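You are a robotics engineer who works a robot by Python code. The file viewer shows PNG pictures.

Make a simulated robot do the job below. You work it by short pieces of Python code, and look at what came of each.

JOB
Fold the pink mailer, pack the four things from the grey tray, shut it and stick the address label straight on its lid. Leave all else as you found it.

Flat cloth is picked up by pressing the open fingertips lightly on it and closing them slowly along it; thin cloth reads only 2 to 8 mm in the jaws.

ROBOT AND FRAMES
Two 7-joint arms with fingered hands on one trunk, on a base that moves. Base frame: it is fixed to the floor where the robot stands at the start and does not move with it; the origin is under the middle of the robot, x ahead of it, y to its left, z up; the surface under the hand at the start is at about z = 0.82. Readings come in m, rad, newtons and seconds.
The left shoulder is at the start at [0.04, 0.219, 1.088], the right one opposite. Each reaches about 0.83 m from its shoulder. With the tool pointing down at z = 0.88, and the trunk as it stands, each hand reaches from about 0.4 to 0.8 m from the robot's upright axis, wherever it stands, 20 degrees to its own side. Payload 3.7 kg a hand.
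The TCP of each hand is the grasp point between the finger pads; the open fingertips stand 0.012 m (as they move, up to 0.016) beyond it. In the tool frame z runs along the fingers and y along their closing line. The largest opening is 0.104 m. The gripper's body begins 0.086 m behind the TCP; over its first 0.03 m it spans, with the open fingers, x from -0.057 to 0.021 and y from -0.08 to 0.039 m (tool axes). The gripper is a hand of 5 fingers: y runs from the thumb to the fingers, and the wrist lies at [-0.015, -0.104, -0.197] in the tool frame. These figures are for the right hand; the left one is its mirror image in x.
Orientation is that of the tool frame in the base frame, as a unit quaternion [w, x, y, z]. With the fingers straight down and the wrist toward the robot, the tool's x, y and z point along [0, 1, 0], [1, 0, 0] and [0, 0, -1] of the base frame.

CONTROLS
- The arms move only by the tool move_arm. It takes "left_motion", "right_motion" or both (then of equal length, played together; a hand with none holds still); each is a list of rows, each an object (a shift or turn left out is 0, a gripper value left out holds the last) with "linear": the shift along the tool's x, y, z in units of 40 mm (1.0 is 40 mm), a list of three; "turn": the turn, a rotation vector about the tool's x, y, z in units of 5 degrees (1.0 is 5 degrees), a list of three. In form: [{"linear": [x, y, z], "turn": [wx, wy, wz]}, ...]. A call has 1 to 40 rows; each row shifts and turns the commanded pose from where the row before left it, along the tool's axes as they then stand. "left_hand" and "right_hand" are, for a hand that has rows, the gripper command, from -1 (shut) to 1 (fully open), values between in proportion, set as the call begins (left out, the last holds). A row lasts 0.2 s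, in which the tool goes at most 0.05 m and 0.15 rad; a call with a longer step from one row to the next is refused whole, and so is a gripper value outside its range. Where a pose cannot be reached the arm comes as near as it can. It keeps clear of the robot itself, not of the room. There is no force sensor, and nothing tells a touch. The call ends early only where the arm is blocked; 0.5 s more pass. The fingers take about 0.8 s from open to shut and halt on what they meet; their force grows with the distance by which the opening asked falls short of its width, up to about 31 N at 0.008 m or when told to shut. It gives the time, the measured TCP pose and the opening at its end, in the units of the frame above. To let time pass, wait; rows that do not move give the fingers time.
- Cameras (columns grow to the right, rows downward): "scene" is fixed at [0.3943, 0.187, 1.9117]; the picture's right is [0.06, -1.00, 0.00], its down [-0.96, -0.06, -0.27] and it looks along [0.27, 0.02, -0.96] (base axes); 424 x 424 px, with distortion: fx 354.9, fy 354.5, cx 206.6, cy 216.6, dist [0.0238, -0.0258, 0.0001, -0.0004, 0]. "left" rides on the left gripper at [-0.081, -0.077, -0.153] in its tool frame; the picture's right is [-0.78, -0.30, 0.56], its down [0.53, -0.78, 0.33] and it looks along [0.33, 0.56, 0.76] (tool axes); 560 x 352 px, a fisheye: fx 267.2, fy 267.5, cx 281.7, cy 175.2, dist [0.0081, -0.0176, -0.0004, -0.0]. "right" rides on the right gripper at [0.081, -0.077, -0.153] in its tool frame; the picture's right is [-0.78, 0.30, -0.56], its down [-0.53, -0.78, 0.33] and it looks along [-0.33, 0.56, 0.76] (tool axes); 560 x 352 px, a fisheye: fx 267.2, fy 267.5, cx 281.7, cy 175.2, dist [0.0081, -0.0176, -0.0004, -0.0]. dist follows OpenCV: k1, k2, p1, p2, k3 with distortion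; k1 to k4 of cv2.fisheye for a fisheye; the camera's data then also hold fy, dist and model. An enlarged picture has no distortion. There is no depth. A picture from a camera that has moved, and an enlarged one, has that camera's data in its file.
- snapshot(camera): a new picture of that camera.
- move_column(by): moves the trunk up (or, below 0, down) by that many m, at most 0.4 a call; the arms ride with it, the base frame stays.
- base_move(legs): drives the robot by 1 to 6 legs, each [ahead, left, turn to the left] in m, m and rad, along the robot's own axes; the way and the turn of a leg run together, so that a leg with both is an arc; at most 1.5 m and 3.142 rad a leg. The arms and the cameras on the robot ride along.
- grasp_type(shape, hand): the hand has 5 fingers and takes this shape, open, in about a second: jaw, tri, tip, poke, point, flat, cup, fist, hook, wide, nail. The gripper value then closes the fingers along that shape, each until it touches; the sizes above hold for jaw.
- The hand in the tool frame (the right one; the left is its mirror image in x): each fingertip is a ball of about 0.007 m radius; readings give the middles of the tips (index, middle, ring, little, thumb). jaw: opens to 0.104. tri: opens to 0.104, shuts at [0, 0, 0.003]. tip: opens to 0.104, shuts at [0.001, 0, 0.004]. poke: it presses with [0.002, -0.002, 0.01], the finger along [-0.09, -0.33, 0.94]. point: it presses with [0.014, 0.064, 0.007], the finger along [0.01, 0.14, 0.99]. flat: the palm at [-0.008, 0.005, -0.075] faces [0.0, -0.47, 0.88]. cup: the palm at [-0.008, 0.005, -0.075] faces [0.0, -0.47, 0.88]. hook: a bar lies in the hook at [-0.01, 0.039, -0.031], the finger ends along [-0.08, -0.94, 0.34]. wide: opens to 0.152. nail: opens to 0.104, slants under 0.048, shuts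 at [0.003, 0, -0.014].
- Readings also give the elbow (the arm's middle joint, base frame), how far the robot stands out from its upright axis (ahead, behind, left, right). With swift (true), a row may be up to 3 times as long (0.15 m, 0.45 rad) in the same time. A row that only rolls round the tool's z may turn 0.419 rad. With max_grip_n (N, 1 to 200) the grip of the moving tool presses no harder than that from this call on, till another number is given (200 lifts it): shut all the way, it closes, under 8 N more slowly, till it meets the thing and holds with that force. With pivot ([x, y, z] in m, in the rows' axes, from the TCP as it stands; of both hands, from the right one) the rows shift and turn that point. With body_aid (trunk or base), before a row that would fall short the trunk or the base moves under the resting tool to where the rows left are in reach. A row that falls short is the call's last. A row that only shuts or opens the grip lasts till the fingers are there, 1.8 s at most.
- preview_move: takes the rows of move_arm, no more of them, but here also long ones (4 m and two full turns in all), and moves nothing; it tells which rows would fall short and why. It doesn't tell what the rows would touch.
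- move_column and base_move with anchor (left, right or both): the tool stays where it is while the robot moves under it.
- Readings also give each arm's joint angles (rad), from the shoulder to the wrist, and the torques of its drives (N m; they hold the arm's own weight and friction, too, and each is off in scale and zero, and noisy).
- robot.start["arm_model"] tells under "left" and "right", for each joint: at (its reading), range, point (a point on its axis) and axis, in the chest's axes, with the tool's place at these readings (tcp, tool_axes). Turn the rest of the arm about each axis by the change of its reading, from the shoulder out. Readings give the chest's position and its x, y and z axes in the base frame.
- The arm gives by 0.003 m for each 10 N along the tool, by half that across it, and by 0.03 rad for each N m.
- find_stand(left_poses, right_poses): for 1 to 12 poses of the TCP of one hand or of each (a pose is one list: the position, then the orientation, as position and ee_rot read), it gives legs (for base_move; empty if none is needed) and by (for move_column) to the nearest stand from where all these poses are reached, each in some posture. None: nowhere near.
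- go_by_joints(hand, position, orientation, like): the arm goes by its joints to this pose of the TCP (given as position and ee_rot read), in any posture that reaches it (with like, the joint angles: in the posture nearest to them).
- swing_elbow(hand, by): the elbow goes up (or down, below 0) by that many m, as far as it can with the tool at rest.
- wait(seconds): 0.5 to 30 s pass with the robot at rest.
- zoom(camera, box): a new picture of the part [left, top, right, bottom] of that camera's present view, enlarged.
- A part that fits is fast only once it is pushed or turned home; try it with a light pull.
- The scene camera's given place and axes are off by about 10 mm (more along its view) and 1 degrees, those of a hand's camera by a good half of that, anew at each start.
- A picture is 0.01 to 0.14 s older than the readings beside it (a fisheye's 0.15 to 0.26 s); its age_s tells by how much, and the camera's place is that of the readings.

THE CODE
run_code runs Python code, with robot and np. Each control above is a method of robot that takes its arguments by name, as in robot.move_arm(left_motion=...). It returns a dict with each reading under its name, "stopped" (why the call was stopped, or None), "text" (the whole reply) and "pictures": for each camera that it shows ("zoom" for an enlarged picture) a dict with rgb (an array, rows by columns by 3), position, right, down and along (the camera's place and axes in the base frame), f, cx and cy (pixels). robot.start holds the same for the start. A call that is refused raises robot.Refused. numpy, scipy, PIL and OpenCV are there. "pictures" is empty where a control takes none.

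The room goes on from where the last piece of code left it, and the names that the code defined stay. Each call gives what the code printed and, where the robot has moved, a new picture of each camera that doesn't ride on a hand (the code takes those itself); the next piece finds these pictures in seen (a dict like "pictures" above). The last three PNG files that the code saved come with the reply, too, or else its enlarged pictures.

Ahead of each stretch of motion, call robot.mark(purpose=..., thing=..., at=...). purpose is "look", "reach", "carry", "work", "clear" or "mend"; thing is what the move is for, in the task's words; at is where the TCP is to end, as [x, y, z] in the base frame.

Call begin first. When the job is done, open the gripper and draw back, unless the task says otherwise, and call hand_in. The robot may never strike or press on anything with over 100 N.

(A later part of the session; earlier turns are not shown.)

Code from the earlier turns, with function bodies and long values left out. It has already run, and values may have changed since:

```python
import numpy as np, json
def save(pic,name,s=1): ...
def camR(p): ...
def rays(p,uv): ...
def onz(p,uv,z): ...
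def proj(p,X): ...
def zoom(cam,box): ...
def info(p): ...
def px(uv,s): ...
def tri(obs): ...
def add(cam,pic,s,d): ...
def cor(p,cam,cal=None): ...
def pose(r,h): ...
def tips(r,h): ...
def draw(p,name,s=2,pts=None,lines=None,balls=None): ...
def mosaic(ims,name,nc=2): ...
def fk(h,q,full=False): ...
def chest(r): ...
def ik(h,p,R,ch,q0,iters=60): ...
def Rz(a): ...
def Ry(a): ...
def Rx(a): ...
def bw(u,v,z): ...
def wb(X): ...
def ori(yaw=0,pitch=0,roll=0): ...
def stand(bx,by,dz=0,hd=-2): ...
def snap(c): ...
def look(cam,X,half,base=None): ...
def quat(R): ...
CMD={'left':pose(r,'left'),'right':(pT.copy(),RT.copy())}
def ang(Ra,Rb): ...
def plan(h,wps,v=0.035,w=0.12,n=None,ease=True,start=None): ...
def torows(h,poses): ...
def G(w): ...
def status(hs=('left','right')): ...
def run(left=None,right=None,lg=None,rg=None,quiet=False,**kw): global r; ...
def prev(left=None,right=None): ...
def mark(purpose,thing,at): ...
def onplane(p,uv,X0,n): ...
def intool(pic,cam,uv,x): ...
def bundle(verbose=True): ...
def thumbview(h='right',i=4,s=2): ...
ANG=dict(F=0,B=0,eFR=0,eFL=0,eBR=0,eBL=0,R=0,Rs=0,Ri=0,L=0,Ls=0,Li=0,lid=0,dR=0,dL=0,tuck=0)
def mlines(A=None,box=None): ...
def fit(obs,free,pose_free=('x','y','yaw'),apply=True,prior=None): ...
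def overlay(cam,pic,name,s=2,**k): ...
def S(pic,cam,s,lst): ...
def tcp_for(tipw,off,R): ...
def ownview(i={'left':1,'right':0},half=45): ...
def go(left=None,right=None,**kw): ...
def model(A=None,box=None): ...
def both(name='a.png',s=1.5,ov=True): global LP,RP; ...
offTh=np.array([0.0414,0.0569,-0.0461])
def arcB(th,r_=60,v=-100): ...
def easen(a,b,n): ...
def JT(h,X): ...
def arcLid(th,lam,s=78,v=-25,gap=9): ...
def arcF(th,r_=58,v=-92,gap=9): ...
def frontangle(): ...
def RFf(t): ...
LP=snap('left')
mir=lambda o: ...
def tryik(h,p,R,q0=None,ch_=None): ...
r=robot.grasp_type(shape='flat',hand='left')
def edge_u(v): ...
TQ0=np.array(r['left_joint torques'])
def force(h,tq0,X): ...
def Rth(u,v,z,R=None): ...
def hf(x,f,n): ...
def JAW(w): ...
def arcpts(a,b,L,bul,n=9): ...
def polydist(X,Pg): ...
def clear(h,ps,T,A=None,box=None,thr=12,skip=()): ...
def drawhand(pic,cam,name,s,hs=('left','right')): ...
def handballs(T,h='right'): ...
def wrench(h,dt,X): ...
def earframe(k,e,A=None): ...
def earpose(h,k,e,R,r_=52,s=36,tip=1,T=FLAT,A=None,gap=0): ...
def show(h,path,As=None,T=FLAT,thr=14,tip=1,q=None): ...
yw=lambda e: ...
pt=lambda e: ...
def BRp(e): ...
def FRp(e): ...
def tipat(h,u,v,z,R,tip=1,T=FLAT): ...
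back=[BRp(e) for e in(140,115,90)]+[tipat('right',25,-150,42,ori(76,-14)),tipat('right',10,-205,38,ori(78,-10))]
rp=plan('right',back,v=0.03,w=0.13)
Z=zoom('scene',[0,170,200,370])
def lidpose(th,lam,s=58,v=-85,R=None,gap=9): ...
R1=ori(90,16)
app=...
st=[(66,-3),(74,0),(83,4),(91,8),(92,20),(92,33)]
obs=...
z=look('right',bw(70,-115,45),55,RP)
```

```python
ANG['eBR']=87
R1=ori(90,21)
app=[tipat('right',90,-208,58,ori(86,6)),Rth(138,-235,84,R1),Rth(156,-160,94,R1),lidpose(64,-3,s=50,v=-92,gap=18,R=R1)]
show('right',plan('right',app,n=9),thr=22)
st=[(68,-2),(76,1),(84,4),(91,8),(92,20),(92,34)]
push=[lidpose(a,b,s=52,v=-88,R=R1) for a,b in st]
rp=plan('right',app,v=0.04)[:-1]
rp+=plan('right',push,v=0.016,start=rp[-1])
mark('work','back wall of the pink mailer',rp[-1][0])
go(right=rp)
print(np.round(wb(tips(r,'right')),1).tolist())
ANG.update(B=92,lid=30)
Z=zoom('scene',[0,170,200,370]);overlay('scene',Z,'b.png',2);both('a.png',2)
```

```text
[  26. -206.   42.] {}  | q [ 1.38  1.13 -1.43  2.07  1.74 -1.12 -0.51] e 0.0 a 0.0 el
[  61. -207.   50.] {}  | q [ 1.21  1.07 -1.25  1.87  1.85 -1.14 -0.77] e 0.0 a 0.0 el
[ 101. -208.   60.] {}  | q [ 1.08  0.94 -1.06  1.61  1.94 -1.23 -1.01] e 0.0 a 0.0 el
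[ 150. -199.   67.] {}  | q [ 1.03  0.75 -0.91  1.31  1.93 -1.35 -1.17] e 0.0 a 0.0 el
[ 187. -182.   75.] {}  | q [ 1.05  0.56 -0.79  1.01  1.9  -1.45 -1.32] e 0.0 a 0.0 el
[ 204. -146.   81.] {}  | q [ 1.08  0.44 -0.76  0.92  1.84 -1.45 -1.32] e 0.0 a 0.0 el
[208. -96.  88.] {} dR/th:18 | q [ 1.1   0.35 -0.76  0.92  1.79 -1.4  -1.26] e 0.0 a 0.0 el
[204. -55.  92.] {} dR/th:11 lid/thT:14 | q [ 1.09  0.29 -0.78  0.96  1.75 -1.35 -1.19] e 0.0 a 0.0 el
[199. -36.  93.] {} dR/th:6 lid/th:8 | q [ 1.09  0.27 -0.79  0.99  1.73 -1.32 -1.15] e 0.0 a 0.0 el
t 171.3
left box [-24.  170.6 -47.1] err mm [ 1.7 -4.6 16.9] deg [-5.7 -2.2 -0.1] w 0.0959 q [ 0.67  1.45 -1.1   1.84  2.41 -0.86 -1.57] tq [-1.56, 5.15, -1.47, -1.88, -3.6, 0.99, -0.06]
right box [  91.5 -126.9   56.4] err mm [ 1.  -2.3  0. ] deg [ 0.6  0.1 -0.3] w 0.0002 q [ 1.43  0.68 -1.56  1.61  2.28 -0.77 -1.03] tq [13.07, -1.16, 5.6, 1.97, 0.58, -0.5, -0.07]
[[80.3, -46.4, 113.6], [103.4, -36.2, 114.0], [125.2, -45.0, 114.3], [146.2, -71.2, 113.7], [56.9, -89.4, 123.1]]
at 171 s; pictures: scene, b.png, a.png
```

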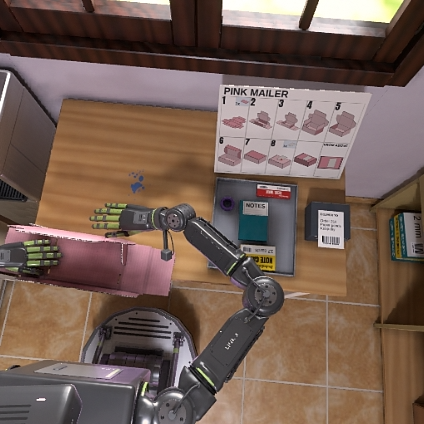

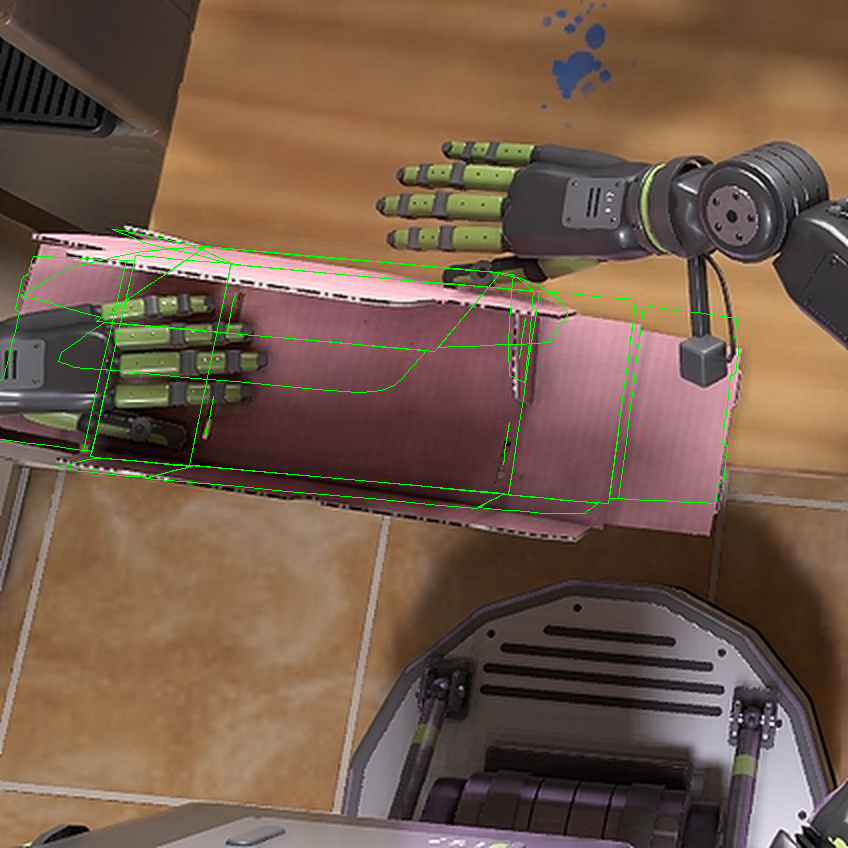

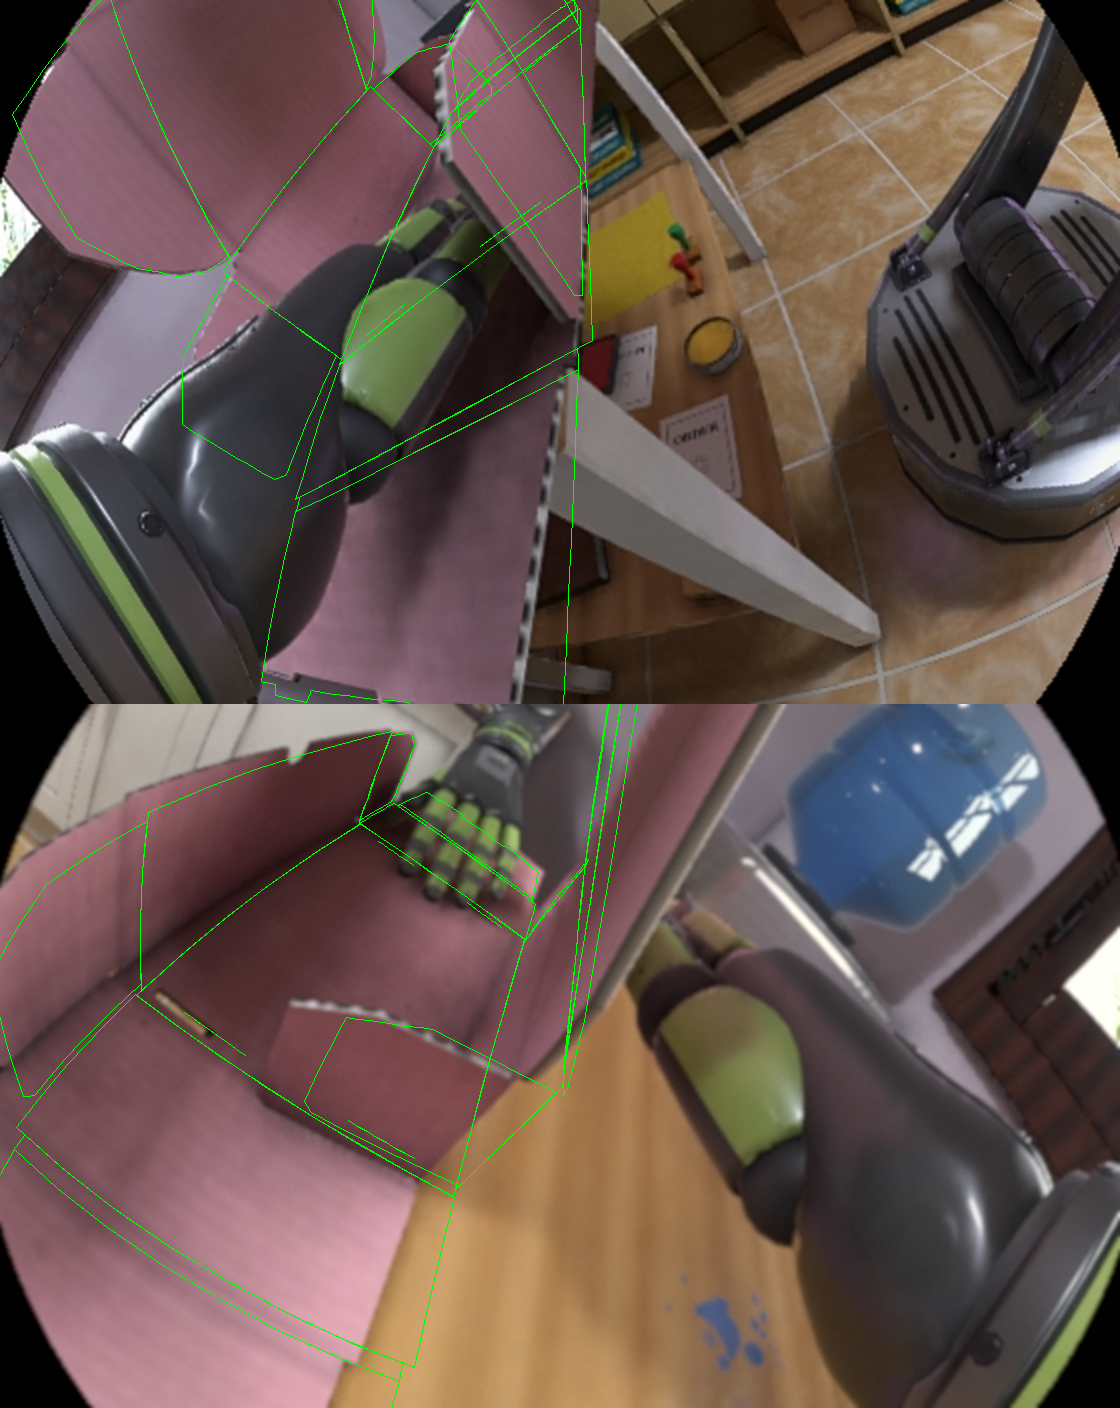

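```python
draw(Z,'b.png',2.5)
z=zoom('right',[0,0,350,352]);draw(z,'a.png',1.6)
print(wrench('right',np.array(r['right_joint torques'])-np.array([13.5,0.6,5.5,1.5,0.8,0.1,0.2]),tips(r,'right')[4]))
T=tips(r,'left');print(np.round(wb(T),1).tolist());print('F',force('left',TQ0,T[:3].mean(0)))
```

```text
[ 2.8   2.95 -0.53 -0.43  0.28  1.3 ]
[[-21.4, 84.0, 4.1], [2.6, 77.0, 3.3], [22.3, 91.7, 5.5], [40.3, 120.4, 11.6], [-56.8, 123.2, 13.6]]
F [  2.1  -2.7 -22.9]
at 171 s; pictures: b.png, a.png
```

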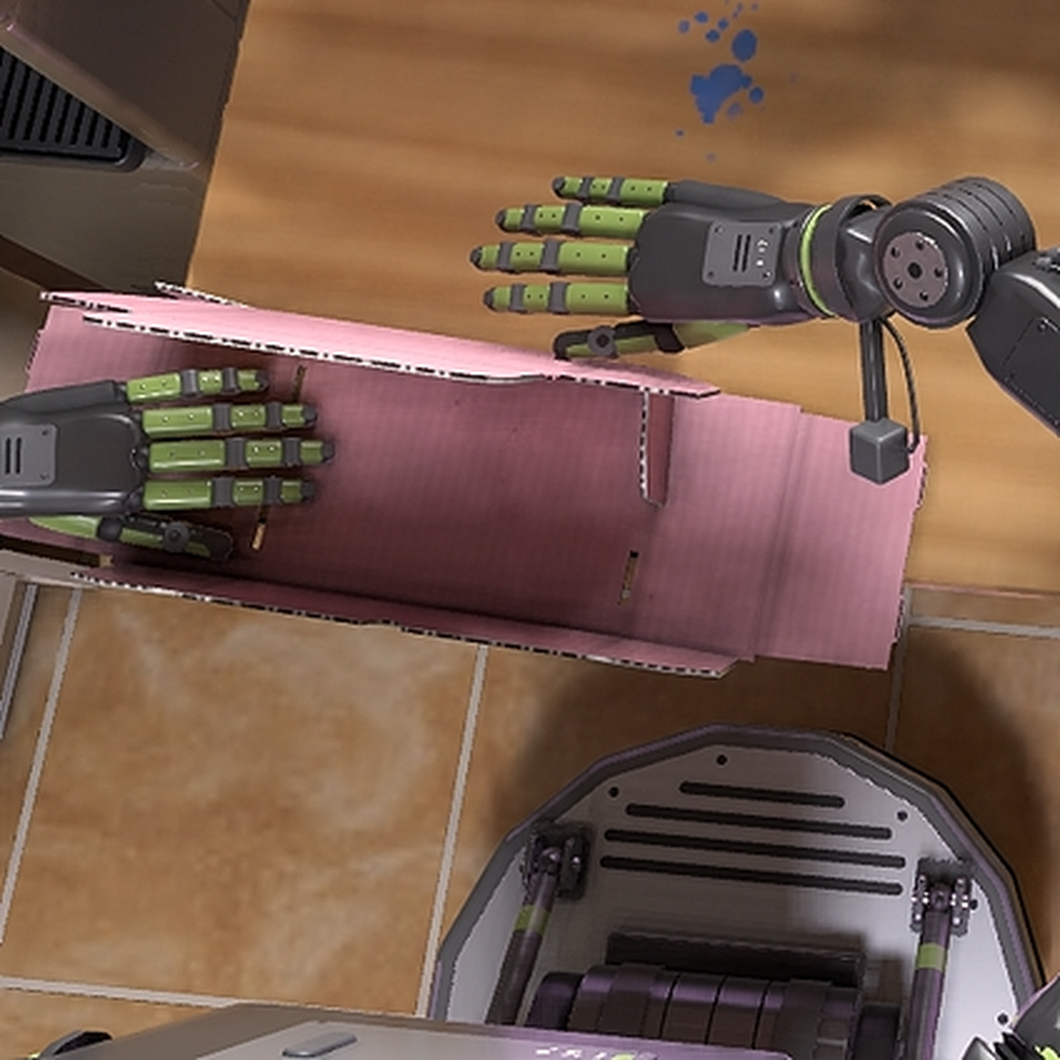

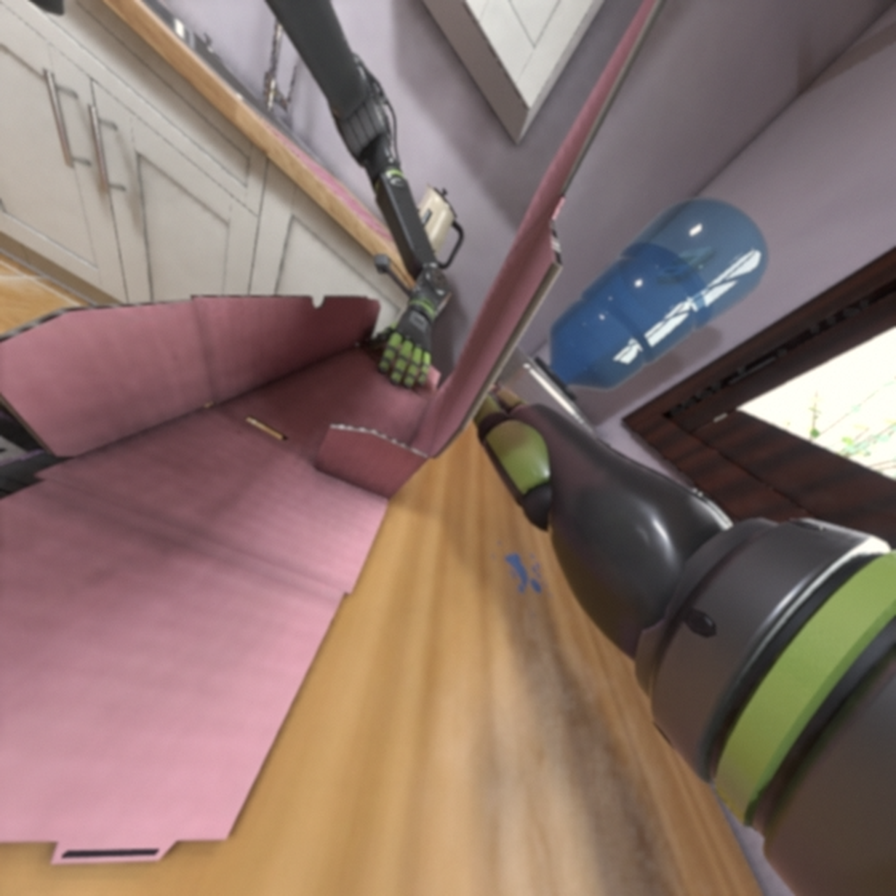

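```python
obs=S(Z,'scene',2.5,[((927,437),'Ri',10),((887,668),'Ri',1),((634,551),'slotRn',1),((624,603),'slotRn',0),((303,367),'slotLf',0),((256,549),'slotLn',0),((41,295),'dL',5),((718,393),'dR',5),((801,406),'R',2)])
obs+=S(z,'right',1.6,[((229,839),'Ri',10),((352,592),'R',2),((247,419),'slotRn',0),((285,438),'slotRn',1),((557,263),'dR',5),((431,457),'B',1),((331,425),'eBR',3),((191,296),'F',1),((316,467),'eBR',2)])
fit(obs,['B','lid','eBR','F'],pose_free=('x','y','yaw'))
overlay('scene',Z,'b.png',2);overlay('right',z,'a.png',1.6);print([round(edge_u(v)) for v in(117,90,0,-117,-230)])
```

```text
{'B': 93.2, 'lid': 10.5, 'eBR': 83.9, 'F': 77.7} {'c': array([0.5374, 0.5547, 0.8233]), 'yaw': np.float64(-5.133022548687732)} rms 2.92
[-40, -38, -33, -26, -19]
at 171 s; pictures: b.png, a.png
```

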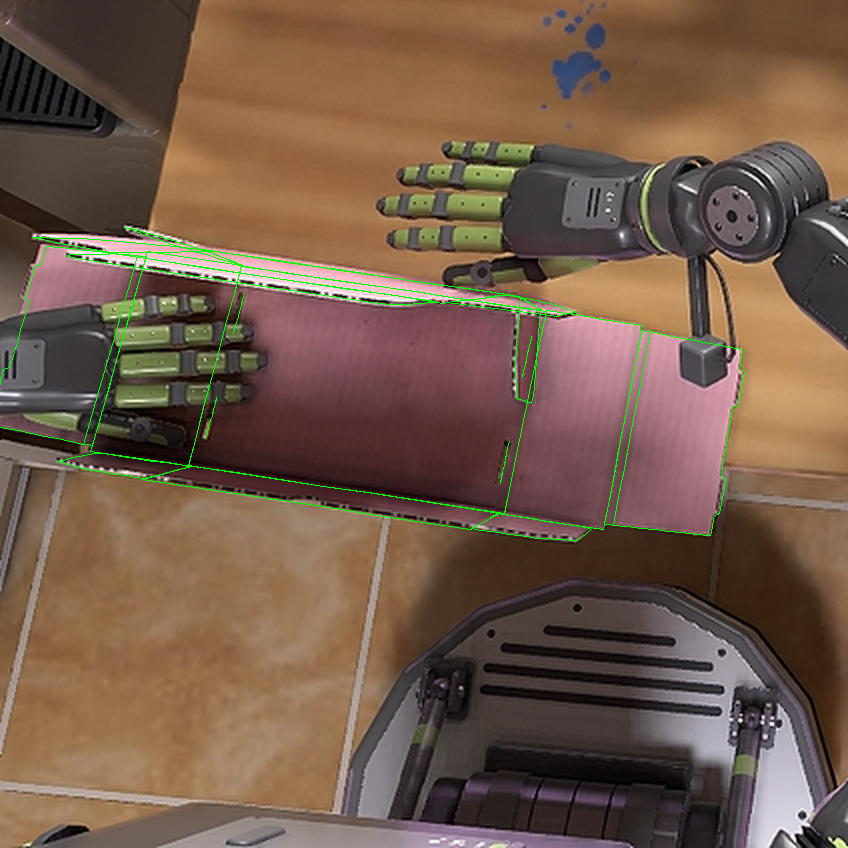

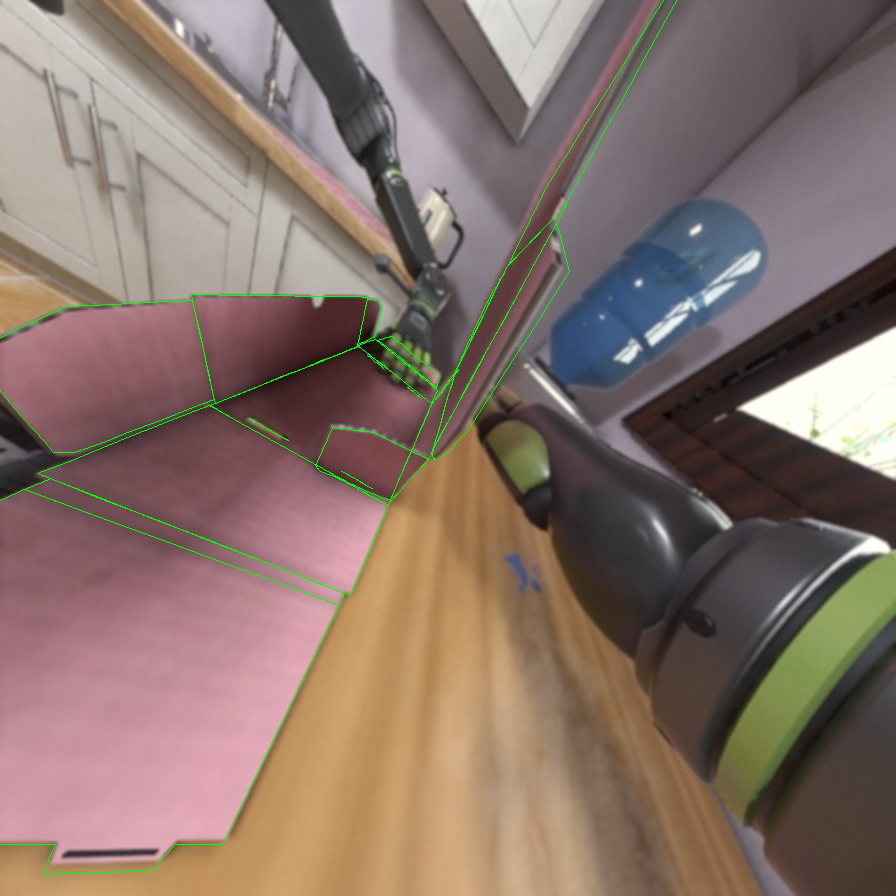

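```python
R1=ori(92,18)
rp=plan('right',[Rth(104,-135,116,R1),Rth(112,-215,106,R1),tipat('right',150,-200,88,ori(90,12)),tipat('right',95,-212,62,ori(86,2))],v=0.035)
show('right',rp,[dict(B=76,lid=3)]*len(rp),thr=15)
mark('clear','back wall of the pink mailer',rp[-1][0])
go(right=rp)
pl0=pose(r,'left');cl0=CMD['left']
mark('reach','front right ear of the pink mailer',bw(-150,-250,20))
r=robot.base_move(legs=[[-0.09,0,0]],anchor='left');print(r['text'][:600])
CMD['right']=pose(r,'right');status()
T=tips(r,'left');print(np.round(wb(T),1).tolist());print(np.round(wb(tips(r,'right')),1).tolist())
ANG.update(B=76,lid=3)
Z=zoom('scene',[0,170,200,370]);overlay('scene',Z,'b.png',2.5);both('a.png',2)
```

```text
[121. -31. 112.] {'B': 76, 'lid': 3} dR/palm:-12 lid/idx:-9 | q [ 1.17  0.62 -1.16  1.55  1.97 -1.   -0.89] e 0.0 a 0.0 el
[141. -50. 110.] {'B': 76, 'lid': 3} dR/th:-11 lid/thT:3 | q [ 1.08  0.57 -0.97  1.48  1.87 -1.16 -0.91] e 0.0 a 0.0 el
[154. -76. 106.] {'B': 76, 'lid': 3} dR/thT:-6 | q [ 1.05  0.58 -0.88  1.43  1.83 -1.25 -0.94] e 0.0 a 0.0 el
[ 158. -107.  103.] {'B': 76, 'lid': 3} dR/thT:1 | q [ 1.01  0.61 -0.82  1.41  1.84 -1.31 -0.99] e 0.0 a 0.0 el
[ 161. -139.   98.] {'B': 76, 'lid': 3}  | q [ 0.99  0.66 -0.78  1.38  1.86 -1.36 -1.06] e 0.0 a 0.0 el
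[ 163. -170.   94.] {'B': 76, 'lid': 3}  | q [ 0.99  0.71 -0.77  1.37  1.88 -1.4  -1.09] e 0.0 a 0.0 el
[ 152. -198.   89.] {'B': 76, 'lid': 3}  | q [ 0.99  0.8  -0.79  1.44  1.88 -1.4  -1.06] e 0.0 a 0.0 el
[ 133. -206.   79.] {'B': 76, 'lid': 3}  | q [ 1.    0.89 -0.84  1.58  1.85 -1.36 -0.95] e 0.0 a 0.0 el
[ 109. -211.   68.] {'B': 76, 'lid': 3}  | q [ 1.    0.98 -0.89  1.73  1.82 -1.31 -0.85] e 0.0 a 0.0 el
[  95. -212.   62.] {'B': 76, 'lid': 3}  | q [ 1.    1.02 -0.93  1.81  1.8  -1.29 -0.8 ] e 0.0 a 0.0 el
t 174.2
left box [-27.5 173.5 -47. ] err mm [ 1.5 -3.7 17. ] deg [-5.3 -2.2  0. ] w 0.0959 q [ 0.66  1.45 -1.1   1.84  2.4  -0.86 -1.57] tq [-2.11, 5.15, -1.6, -2.11, -3.33, 0.92, -0.08]
right box [  77.7 -318.4   36.8] err mm [ 1.3 -1.6 -1.8] deg [ 0.1 -0.1  0.6] w 0.0002 q [ 1.52  1.11 -1.62  1.81  2.06 -1.02 -0.92] tq [11.3, 0.19, 6.6, -0.57, 0.57, 0.45, 0.13]
time_s: 177.3
left_position: [0.525, 0.7283, 0.7773]
left_ee_rot: [0.143, 0.986, 0.082, 0.021]
left_grip_width: 0.0959
left_shape: flat
left_fingertips: [[-0.0119, 0.0945, -0.0241], [0.0115, 0.1057, -0.0199], [0.0324, 0.0967, -0.0231], [0.0549, 0.0756, -0.037], [-0.0399, 0.0565, -0.0472]]
left_joint angles: [0.843, 1.182, -1.087, 1.51, 2.279, -1.04, -1.466]
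left_joint torques: [-1.95, 5.13, -2.8, -1.06, -4.1, -0.22, -0.33]
left_elbow: [0.2338, 0.9576, 1.0036]
right_position: [0.4946, 0.2343, 0.8617]
right_ee_rot: [0.001, 0.075, 0.997, 0.019]
right_grip_width: 0.0002
right_shape: flat
right_fin
left box [-27.9 171.8 -46. ] err mm [ 1.1 -5.4 18. ] deg [-5.3 -1.9  0.4] w 0.0959 q [ 0.84  1.18 -1.09  1.51  2.28 -1.04 -1.47] tq [-1.95, 5.13, -2.8, -1.06, -4.1, -0.22, -0.33]
right box [ -14.  -323.    38.4] err mm [0. 0. 0.] deg [0. 0. 0.] w 0.0002 q [ 1.52  1.11 -1.62  1.81  2.06 -1.02 -0.92] tq [11.54, 1.18, 6.67, -0.15, 0.56, 0.49, 0.14]
[[-18.9, 87.6, 3.9], [6.8, 82.0, 3.5], [24.5, 96.6, 4.3], [40.0, 125.7, 12.0], [-57.2, 122.0, 14.6]]
[[-20.1, -227.6, 65.6], [3.6, -219.1, 62.6], [24.8, -228.4, 65.8], [46.2, -254.2, 73.9], [-51.1, -267.1, 87.1]]
at 177 s; pictures: scene, b.png, a.png
```

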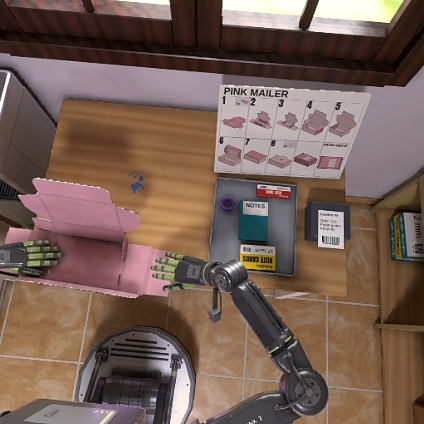

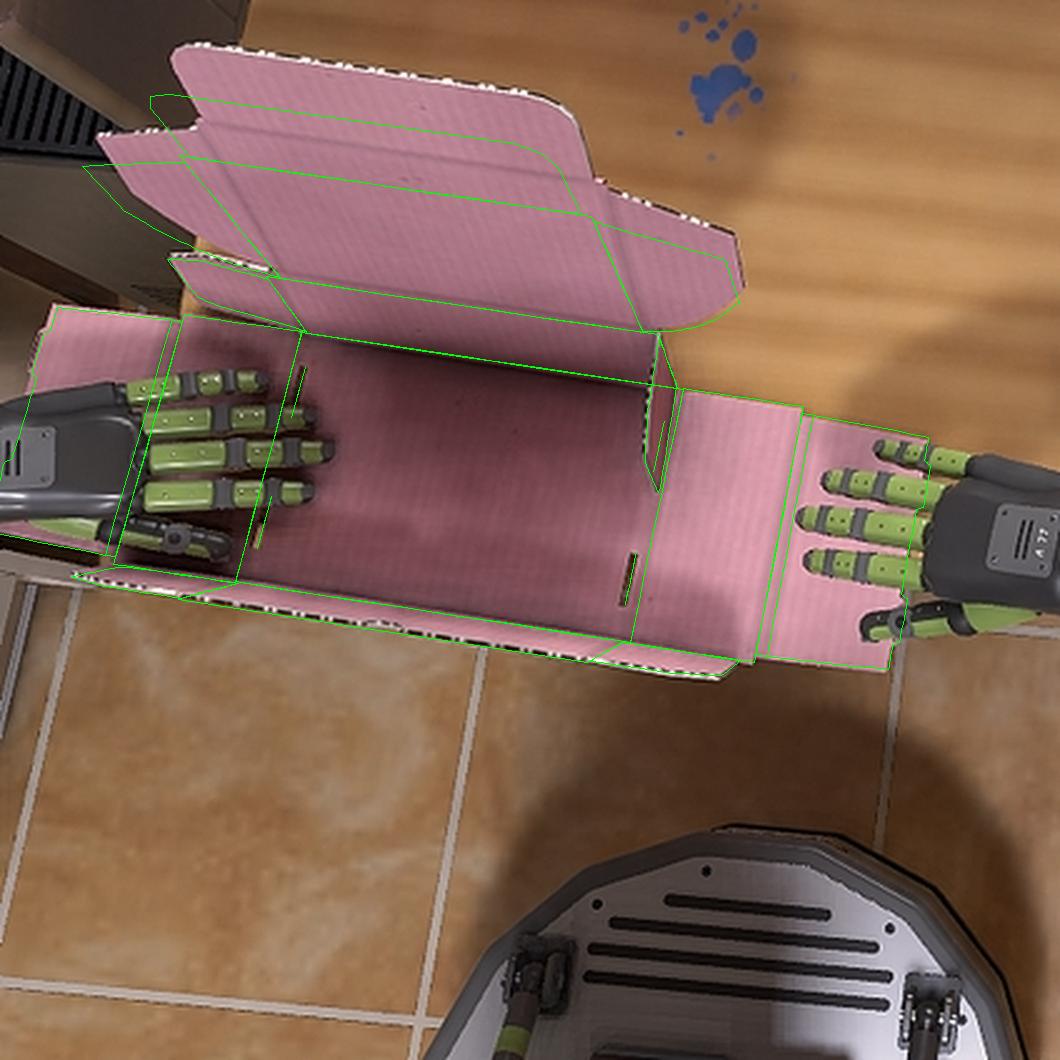

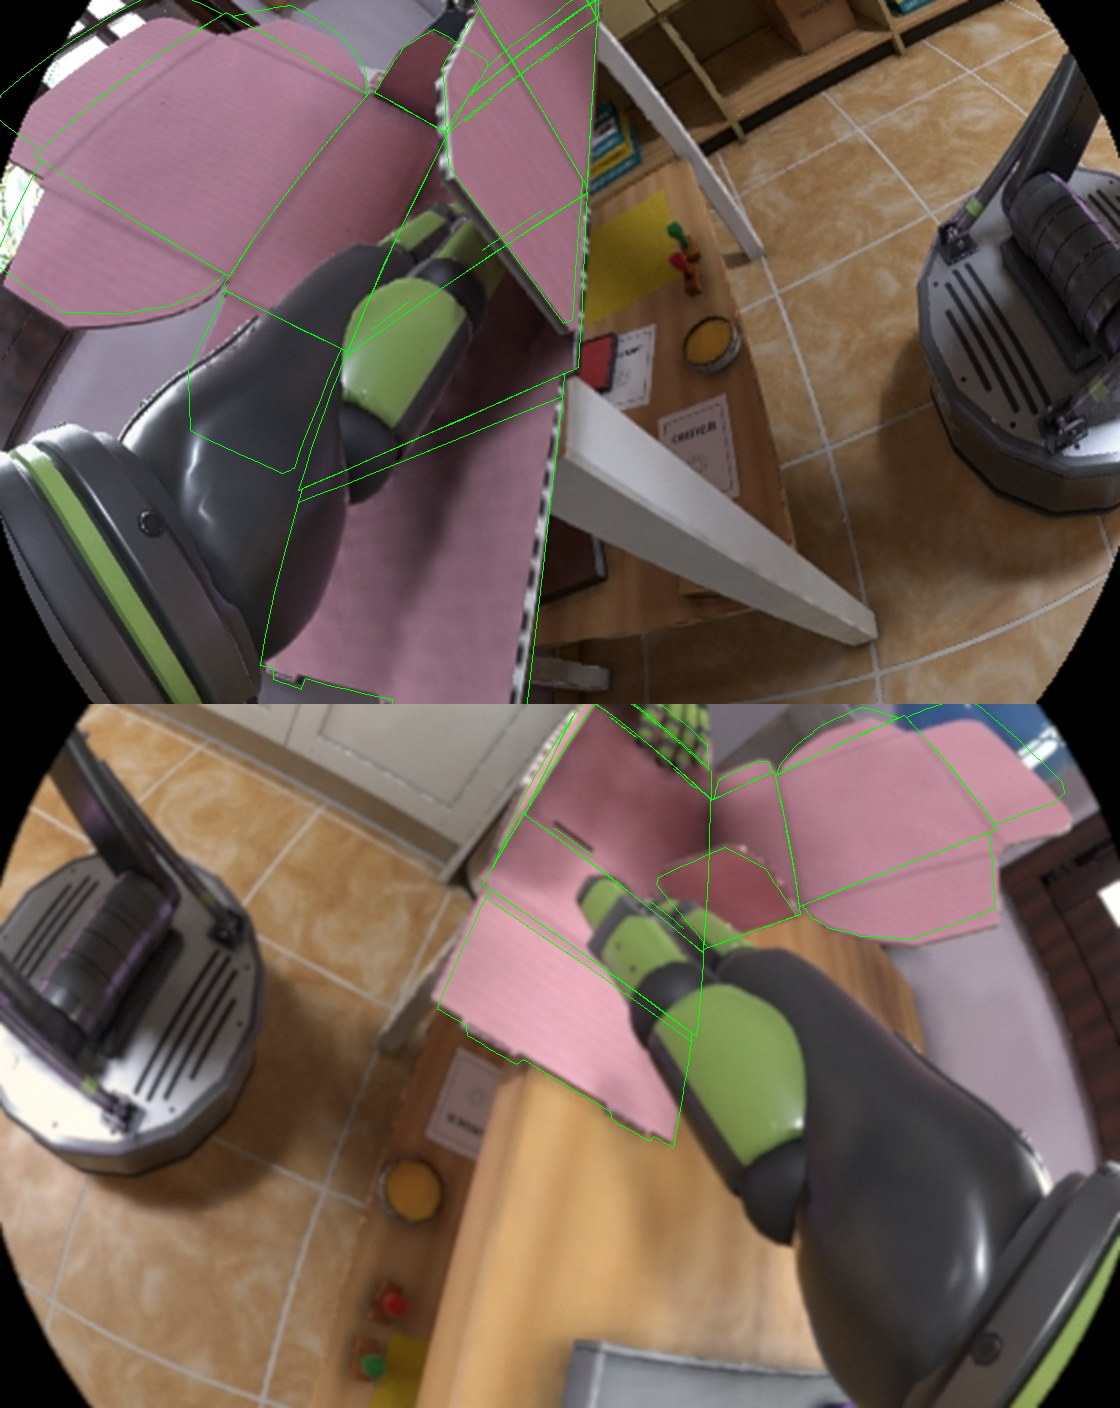

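```python
obs=S(Z,'scene',2.5,[((928,438),'Ri',10),((888,669),'Ri',1),((635,553),'slotRn',1),((623,605),'slotRn',0),((303,367),'slotLf',0),((256,549),'slotLn',0),((97,134),'dL',5),((736,235),'dR',5),((802,407),'R',2),((53,304),'Li',10),((660,333),'B',1),((604,181),'lid',1)])
obs+=S(RP,'right',2,[((672,440),'Ri',10),((432,295),'Ri',1),((997,222),'dR',5),((799,213),'B',1),((555,119),'slotRn',0),((591,147),'slotRn',1)])+S(LP,'left',2,[((4,288),'dL',5),((368,97),'lid',0),((446,178),'eFL',3),((262,665),'Li',10)])
fit(obs,['B','lid','F'],pose_free=('x','y','yaw'));print([round(edge_u(v)) for v in(117,90,0,-117,-230)])
ANG['eBR']=85
def FRp(e): return earpose('right','eFR',e,ori(np.interp(e,[0,60,110,165],[62,66,60,45]),np.interp(e,[0,30,90,165],[-14,-18,-33,-48]),np.interp(e,[0,90,165],[0,5,10])),r_=np.interp(e,[0,20,60,165],[40,42,50,56]),s=np.interp(e,[0,90,165],[26,26,20]))
E=[0,10,20,30,45,60,80,100,120,140,155,165]
show('right',[FRp(e) for e in E],[{'eFR':e} for e in E])
app=[tipat('right',-70,-216,45,ori(76,-6)),tipat('right',-125,-195,32,ori(66,-12)),FRp(-22),FRp(0)]
print();show('right',plan('right',app,n=9),thr=25)
```

```text
{'B': 74.1, 'lid': -2.7, 'F': 77.6} {'c': array([0.5372, 0.5559, 0.8233]), 'yaw': np.float64(-5.528455582828087)} rms 1.74
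[-40, -39, -33, -25, -17]
[-105. -154.   20.] {'eFR': 0} eFR/ringT:0 | q [ 1.5   0.93 -1.6   2.48  1.27 -1.21  0.57] e 0.0 a 0.0 el
[ -94. -158.   22.] {'eFR': 10} eFR/ringT:0 | q [ 1.45  0.93 -1.52  2.43  1.33 -1.26  0.49] e 0.0 a 0.0 el
[ -83. -159.   25.] {'eFR': 20} eFR/ringT:0 | q [ 1.45  0.92 -1.48  2.37  1.39 -1.29  0.43] e 0.0 a 0.0 el
[ -72. -159.   27.] {'eFR': 30} eFR/ringT:0 | q [ 1.47  0.9  -1.47  2.3   1.44 -1.31  0.37] e 0.0 a 0.0 el
[ -55. -153.   31.] {'eFR': 45} eFR/ringT:0 | q [ 1.53  0.81 -1.5   2.18  1.53 -1.36  0.32] e 0.0 a 0.0 el
[ -42. -145.   34.] {'eFR': 60} eFR/midT:0 | q [ 1.6   0.73 -1.54  2.07  1.61 -1.4   0.29] e 0.0 a 0.0 el
[ -33. -130.   36.] {'eFR': 80} eFR/idxT:0 | q [ 1.67  0.6  -1.6   1.95  1.69 -1.44  0.34] e 0.0 a 0.0 el
[ -27. -121.   36.] {'eFR': 100} eFR/idxT:0 F/thT:14 | q [ 1.72  0.5  -1.64  1.85  1.76 -1.48  0.39] e 0.0 a 0.0 el
[ -23. -108.   36.] {'eFR': 120} eFR/idxT:0 | q [ 1.74  0.41 -1.66  1.74  1.83 -1.52  0.46] e 0.0 a 0.0 el
[-25. -89.  34.] {'eFR': 140} eFR/idxT:0 eBR/litT:13 | q [ 1.74  0.31 -1.67  1.64  1.88 -1.55  0.57] e 0.0 a 0.0 el
[-33. -75.  31.] {'eFR': 155} eFR/idxT:0 | q [ 1.74  0.24 -1.66  1.58  1.92 -1.58  0.67] e 0.0 a 0.0 el
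[-42. -66.  28.] {'eFR': 165} eFR/idxT:0 F/thT:12 | q [ 1.73  0.2  -1.66  1.56  1.95 -1.59  0.74] e 0.0 a 0.0 el

[  -7. -220.   59.] {}  | q [ 1.32  1.13 -1.37  1.88  1.92 -1.09 -0.79] e 0.0 a 0.0 el
[ -35. -220.   53.] {}  | q [ 1.24  1.19 -1.28  2.06  1.78 -1.09 -0.58] e 0.0 a 0.0 el
[ -65. -217.   46.] {}  | q [ 1.2   1.24 -1.24  2.23  1.64 -1.11 -0.34] e 0.0 a 0.0 el
[ -96. -211.   40.] {} eFR/midT:23 | q [ 1.19  1.26 -1.23  2.41  1.51 -1.14 -0.07] e 0.0 a 0.0 el
[-123. -198.   33.] {}  | q [ 1.21  1.19 -1.26  2.49  1.38 -1.23  0.23] e 17.4 a 2.9 e
[-137. -164.   23.] {} eFR/litT:24 | q [ 1.26  1.01 -1.36  2.49  1.24 -1.31  0.51] e 32.5 a 5.6 e
[-144. -131.   12.] {}  | q [ 1.33  0.82 -1.49  2.49  1.14 -1.36  0.74] e 28.5 a 4.9 e
[-124. -140.   15.] {} eFR/litT:5 | q [ 1.36  0.87 -1.49  2.49  1.2  -1.31  0.65] e 11.6 a 2.0 e
[-105. -154.   20.] {} eFR/ringT:0 R/ringT:21 | q [ 1.37  0.93 -1.47  2.48  1.26 -1.28  0.54] e 0.0 a 0.0 el
at 177 s; pictures: none, as the robot has not moved
```

```python
def FRp(e): return earpose('right','eFR',e,ori(np.interp(e,[0,60,110,165],[76,72,62,45]),np.interp(e,[0,30,90,165],[6,-8,-33,-48]),np.interp(e,[0,90,165],[0,5,10])),r_=np.interp(e,[0,20,60,165],[24,36,50,56]),s=np.interp(e,[0,90,165],[30,26,20]))
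E=[0,10,20,30,45,60,80]
show('right',[FRp(e) for e in E],[{'eFR':e} for e in E])
Ra=ori(78,8)
app=[tipat('right',-70,-214,45,ori(82,6)),tipat('right',-122,-200,34,Ra),tipat('right',-140,-160,26,Ra),FRp(0)]
print();show('right',plan('right',app,n=9),thr=25)
def litat(u,v,z,R): return tipat('right',u,v,z,R,tip=3)
print();Rn=ori(74,16)
show('right',[litat(-110,-100,55,Rn),litat(-82,-100,55,Rn)],[dict(eFR=84,F=68),dict(eFR=84,F=90)],thr=25)
print();Rl=ori(60,26)
show('right',[litat(-100,-200,-14,Rl),litat(-52,-200,-14,Rl)],[dict(eFR=84)]*2,thr=25)
```

```text
[-126. -137.   20.] {'eFR': 0} eFR/litT:0 | q [ 1.16  1.18 -1.55  2.45  1.18 -0.72  0.03] e 0.0 a 0.0 el
[-108. -149.   23.] {'eFR': 10} eFR/litT:0 | q [ 1.13  1.16 -1.39  2.41  1.31 -0.88 -0.02] e 0.0 a 0.0 el
[ -89. -155.   27.] {'eFR': 20} eFR/ringT:0 | q [ 1.15  1.09 -1.3   2.34  1.39 -1.04 -0.02] e 0.0 a 0.0 el
[ -77. -157.   29.] {'eFR': 30} eFR/ringT:0 | q [ 1.21  1.02 -1.29  2.29  1.44 -1.17  0.01] e 0.0 a 0.0 el
[ -58. -153.   32.] {'eFR': 45} eFR/ringT:0 | q [ 1.34  0.91 -1.34  2.19  1.5  -1.29  0.06] e 0.0 a 0.0 el
[ -43. -145.   35.] {'eFR': 60} eFR/midT:0 | q [ 1.48  0.79 -1.44  2.08  1.58 -1.37  0.11] e 0.0 a 0.0 el
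[ -33. -130.   36.] {'eFR': 80} eFR/midT:0 | q [ 1.64  0.62 -1.56  1.95  1.67 -1.44  0.24] e 0.0 a 0.0 el

[  -5. -219.   60.] {}  | q [ 1.29  1.12 -1.34  1.85  1.95 -1.08 -0.85] e 0.0 a 0.0 el
[ -27. -219.   54.] {}  | q [ 1.13  1.18 -1.21  1.96  1.89 -1.06 -0.79] e 0.0 a 0.0 el
[ -52. -216.   49.] {}  | q [ 1.    1.25 -1.12  2.08  1.84 -0.99 -0.74] e 0.0 a 0.0 el
[ -77. -213.   44.] {} eFR/midT:23 | q [ 0.89  1.31 -1.07  2.19  1.79 -0.91 -0.68] e 0.0 a 0.0 el
[-104. -208.   38.] {} eFR/midT:25 | q [ 0.79  1.38 -1.04  2.31  1.72 -0.8  -0.61] e 0.0 a 0.0 el
[-124. -198.   33.] {}  | q [ 0.71  1.41 -1.04  2.4   1.6  -0.73 -0.5 ] e 0.0 a 0.0 el
[-137. -172.   28.] {}  | q [ 0.68  1.32 -1.04  2.46  1.41 -0.75 -0.31] e 0.0 a 0.0 el
[-135. -148.   22.] {} eFR/litT:9 | q [ 0.69  1.2  -1.04  2.47  1.25 -0.84 -0.14] e 0.0 a 0.0 el
[-126. -137.   20.] {} eFR/litT:0 | q [ 0.71  1.13 -1.04  2.45  1.2  -0.91 -0.07] e 0.0 a 0.0 el

[-143.  -55.   47.] {'eFR': 84, 'F': 68} F/litT:4 eFR/lit:7 | q [ 1.03  0.93 -1.52  2.49  0.69 -0.74  0.49] e 2.1 a 0.3 el
[-115.  -55.   47.] {'eFR': 84, 'F': 90} F/litT:-1 eFR/lit:3 | q [ 0.99  0.92 -1.41  2.41  0.84 -0.73  0.34] e 0.0 a 0.0 el

[-121. -148.  -16.] {'eFR': 84} R/litT:22 Ri/litT:24 Rs/litT:24 | q [ 0.16  1.17 -1.07  2.38  0.06 -0.31  0.65] e 0.0 a 0.0 el
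[ -73. -148.  -16.] {'eFR': 84} Ri/lit:4 Rs/litT:6 R/ring:8 | q [ 0.41  1.14 -1.18  2.27  0.29 -0.27  0.54] e 0.0 a 0.0 el
at 177 s; pictures: none, as the robot has not moved
```

```python
app=[tipat('right',-70,-214,45,ori(82,6)),tipat('right',-120,-200,34,ori(80,9)),tipat('right',-136,-162,26,ori(80,9))]
fold=[FRp(e) for e in(3,15,30,45,60,80,100,120,140,155,166)]
rp=plan('right',app,v=0.035)[:-1];rp+=plan('right',fold,v=0.02,w=0.11,start=rp[-1])
print(len(rp))
mark('work','front right ear of the pink mailer',rp[-1][0])
go(right=rp)
print(np.round(wb(tips(r,'right')),1).tolist())
ANG['eFR']=158
Z=zoom('scene',[60,200,180,320]);overlay('scene',Z,'b.png',2);both('a.png',2)
```

```text
25
t 183.6
left box [-26.  172.3 -44.9] err mm [ 3.8 -3.6 19.1] deg [-6.  -2.1  0.5] w 0.0002 q [ 0.84  1.19 -1.08  1.52  2.29 -1.04 -1.47] tq [9.3, 4.86, 3.78, 1.51, 0.32, -0.02, -0.17]
right box [-111.9 -114.    93.4] err mm [ 0.9  0.4 -1.7] deg [-0.1  0.2  0.1] w 0.0002 q [ 1.78  0.2  -1.71  1.58  2.   -1.54  0.74] tq [15.62, 1.55, 6.23, -1.45, 0.07, 0.11, 0.18]
[[-58.9, -50.0, 38.9], [-42.4, -64.9, 26.6], [-30.7, -84.4, 32.3], [-19.7, -108.2, 54.8], [-80.5, -37.5, 87.5]]
at 184 s; pictures: scene, b.png, a.png
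```

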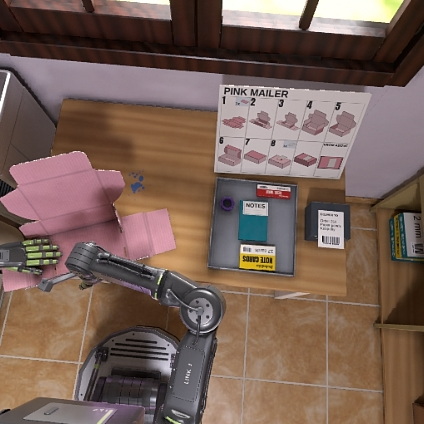

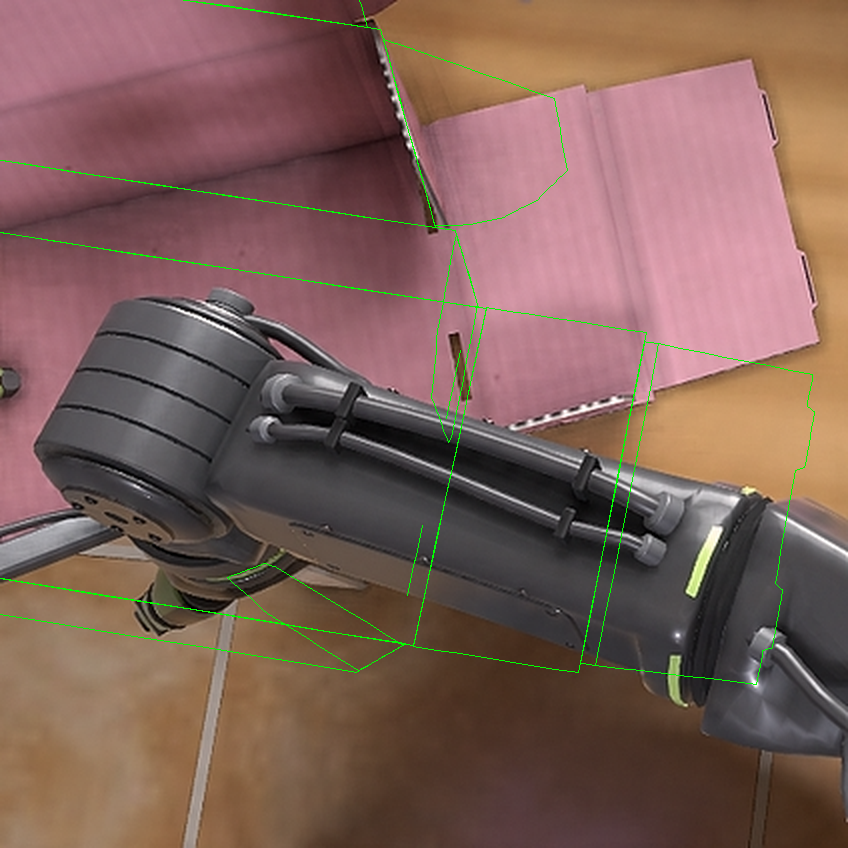

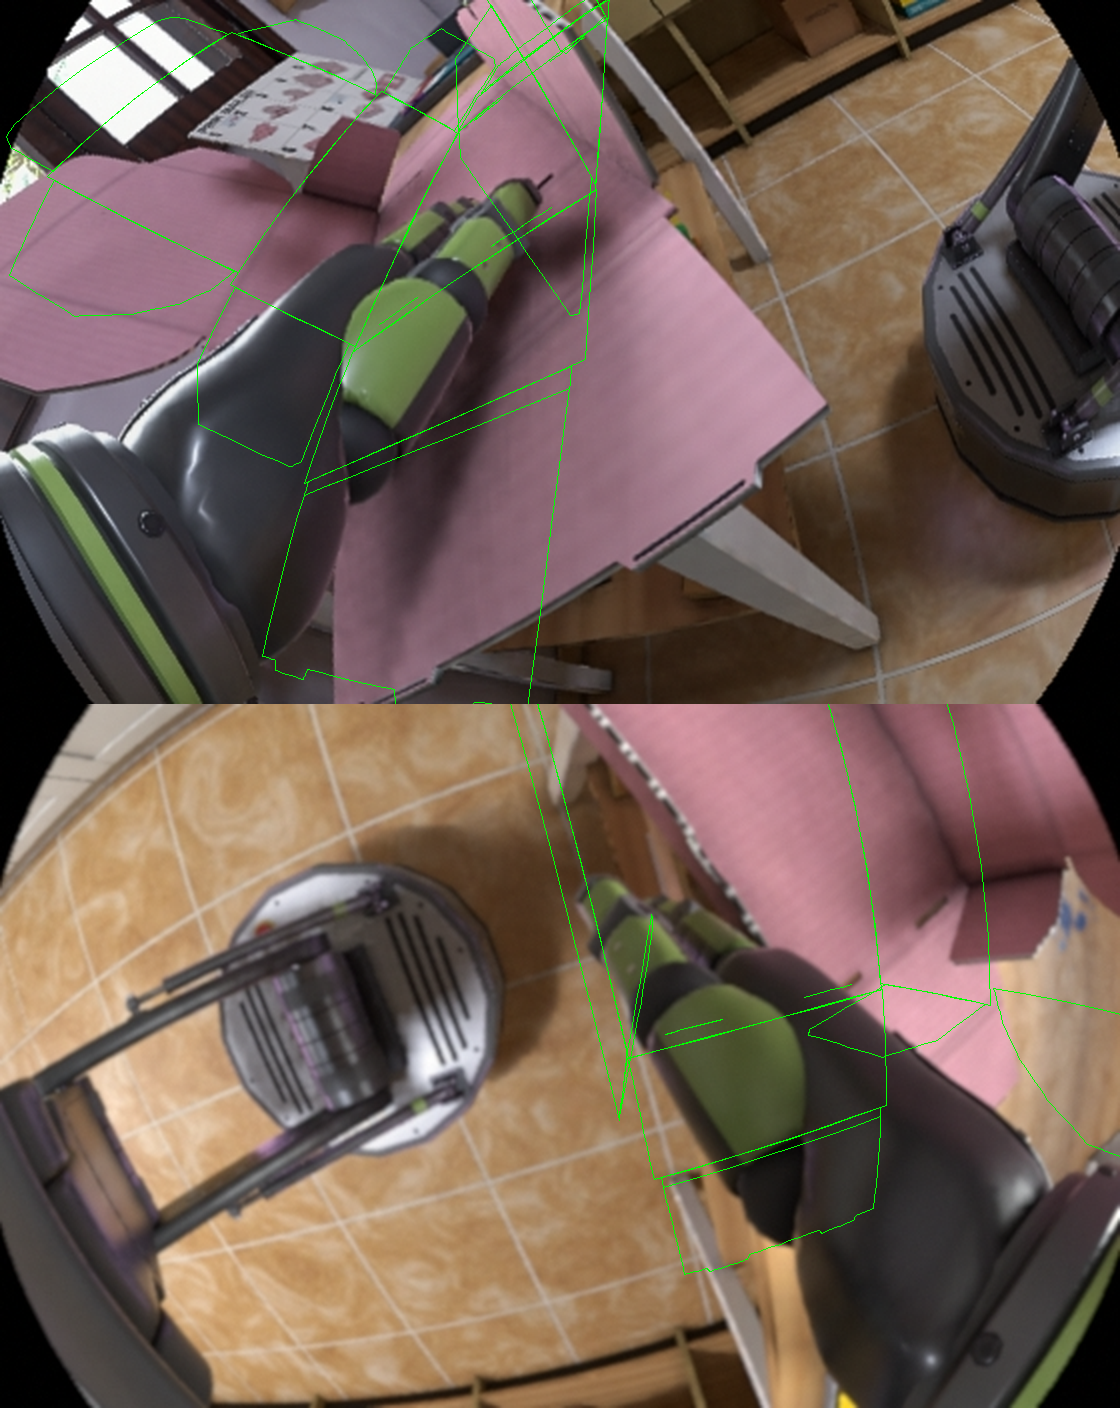

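```python
CMD['left']=pose(r,'left')
Z=zoom('scene',[0,130,200,330]);draw(Z,'b.png',2.5);both('a.png',2,ov=False)
print(np.round(tips(r,'left'),4),np.round(tips(r,'right'),4))
```

```text
[[0.5298 0.6448 0.8314]
 [0.5545 0.6381 0.829 ]
 [0.5747 0.6501 0.8304]
 [0.5913 0.6788 0.8372]
 [0.4942 0.6836 0.8395]] [[0.4738 0.5118 0.8622]
 [0.4887 0.4954 0.8499]
 [0.4985 0.4748 0.8556]
 [0.5072 0.4501 0.8781]
 [0.4535 0.5263 0.9108]]
at 184 s; pictures: b.png, a.png
```

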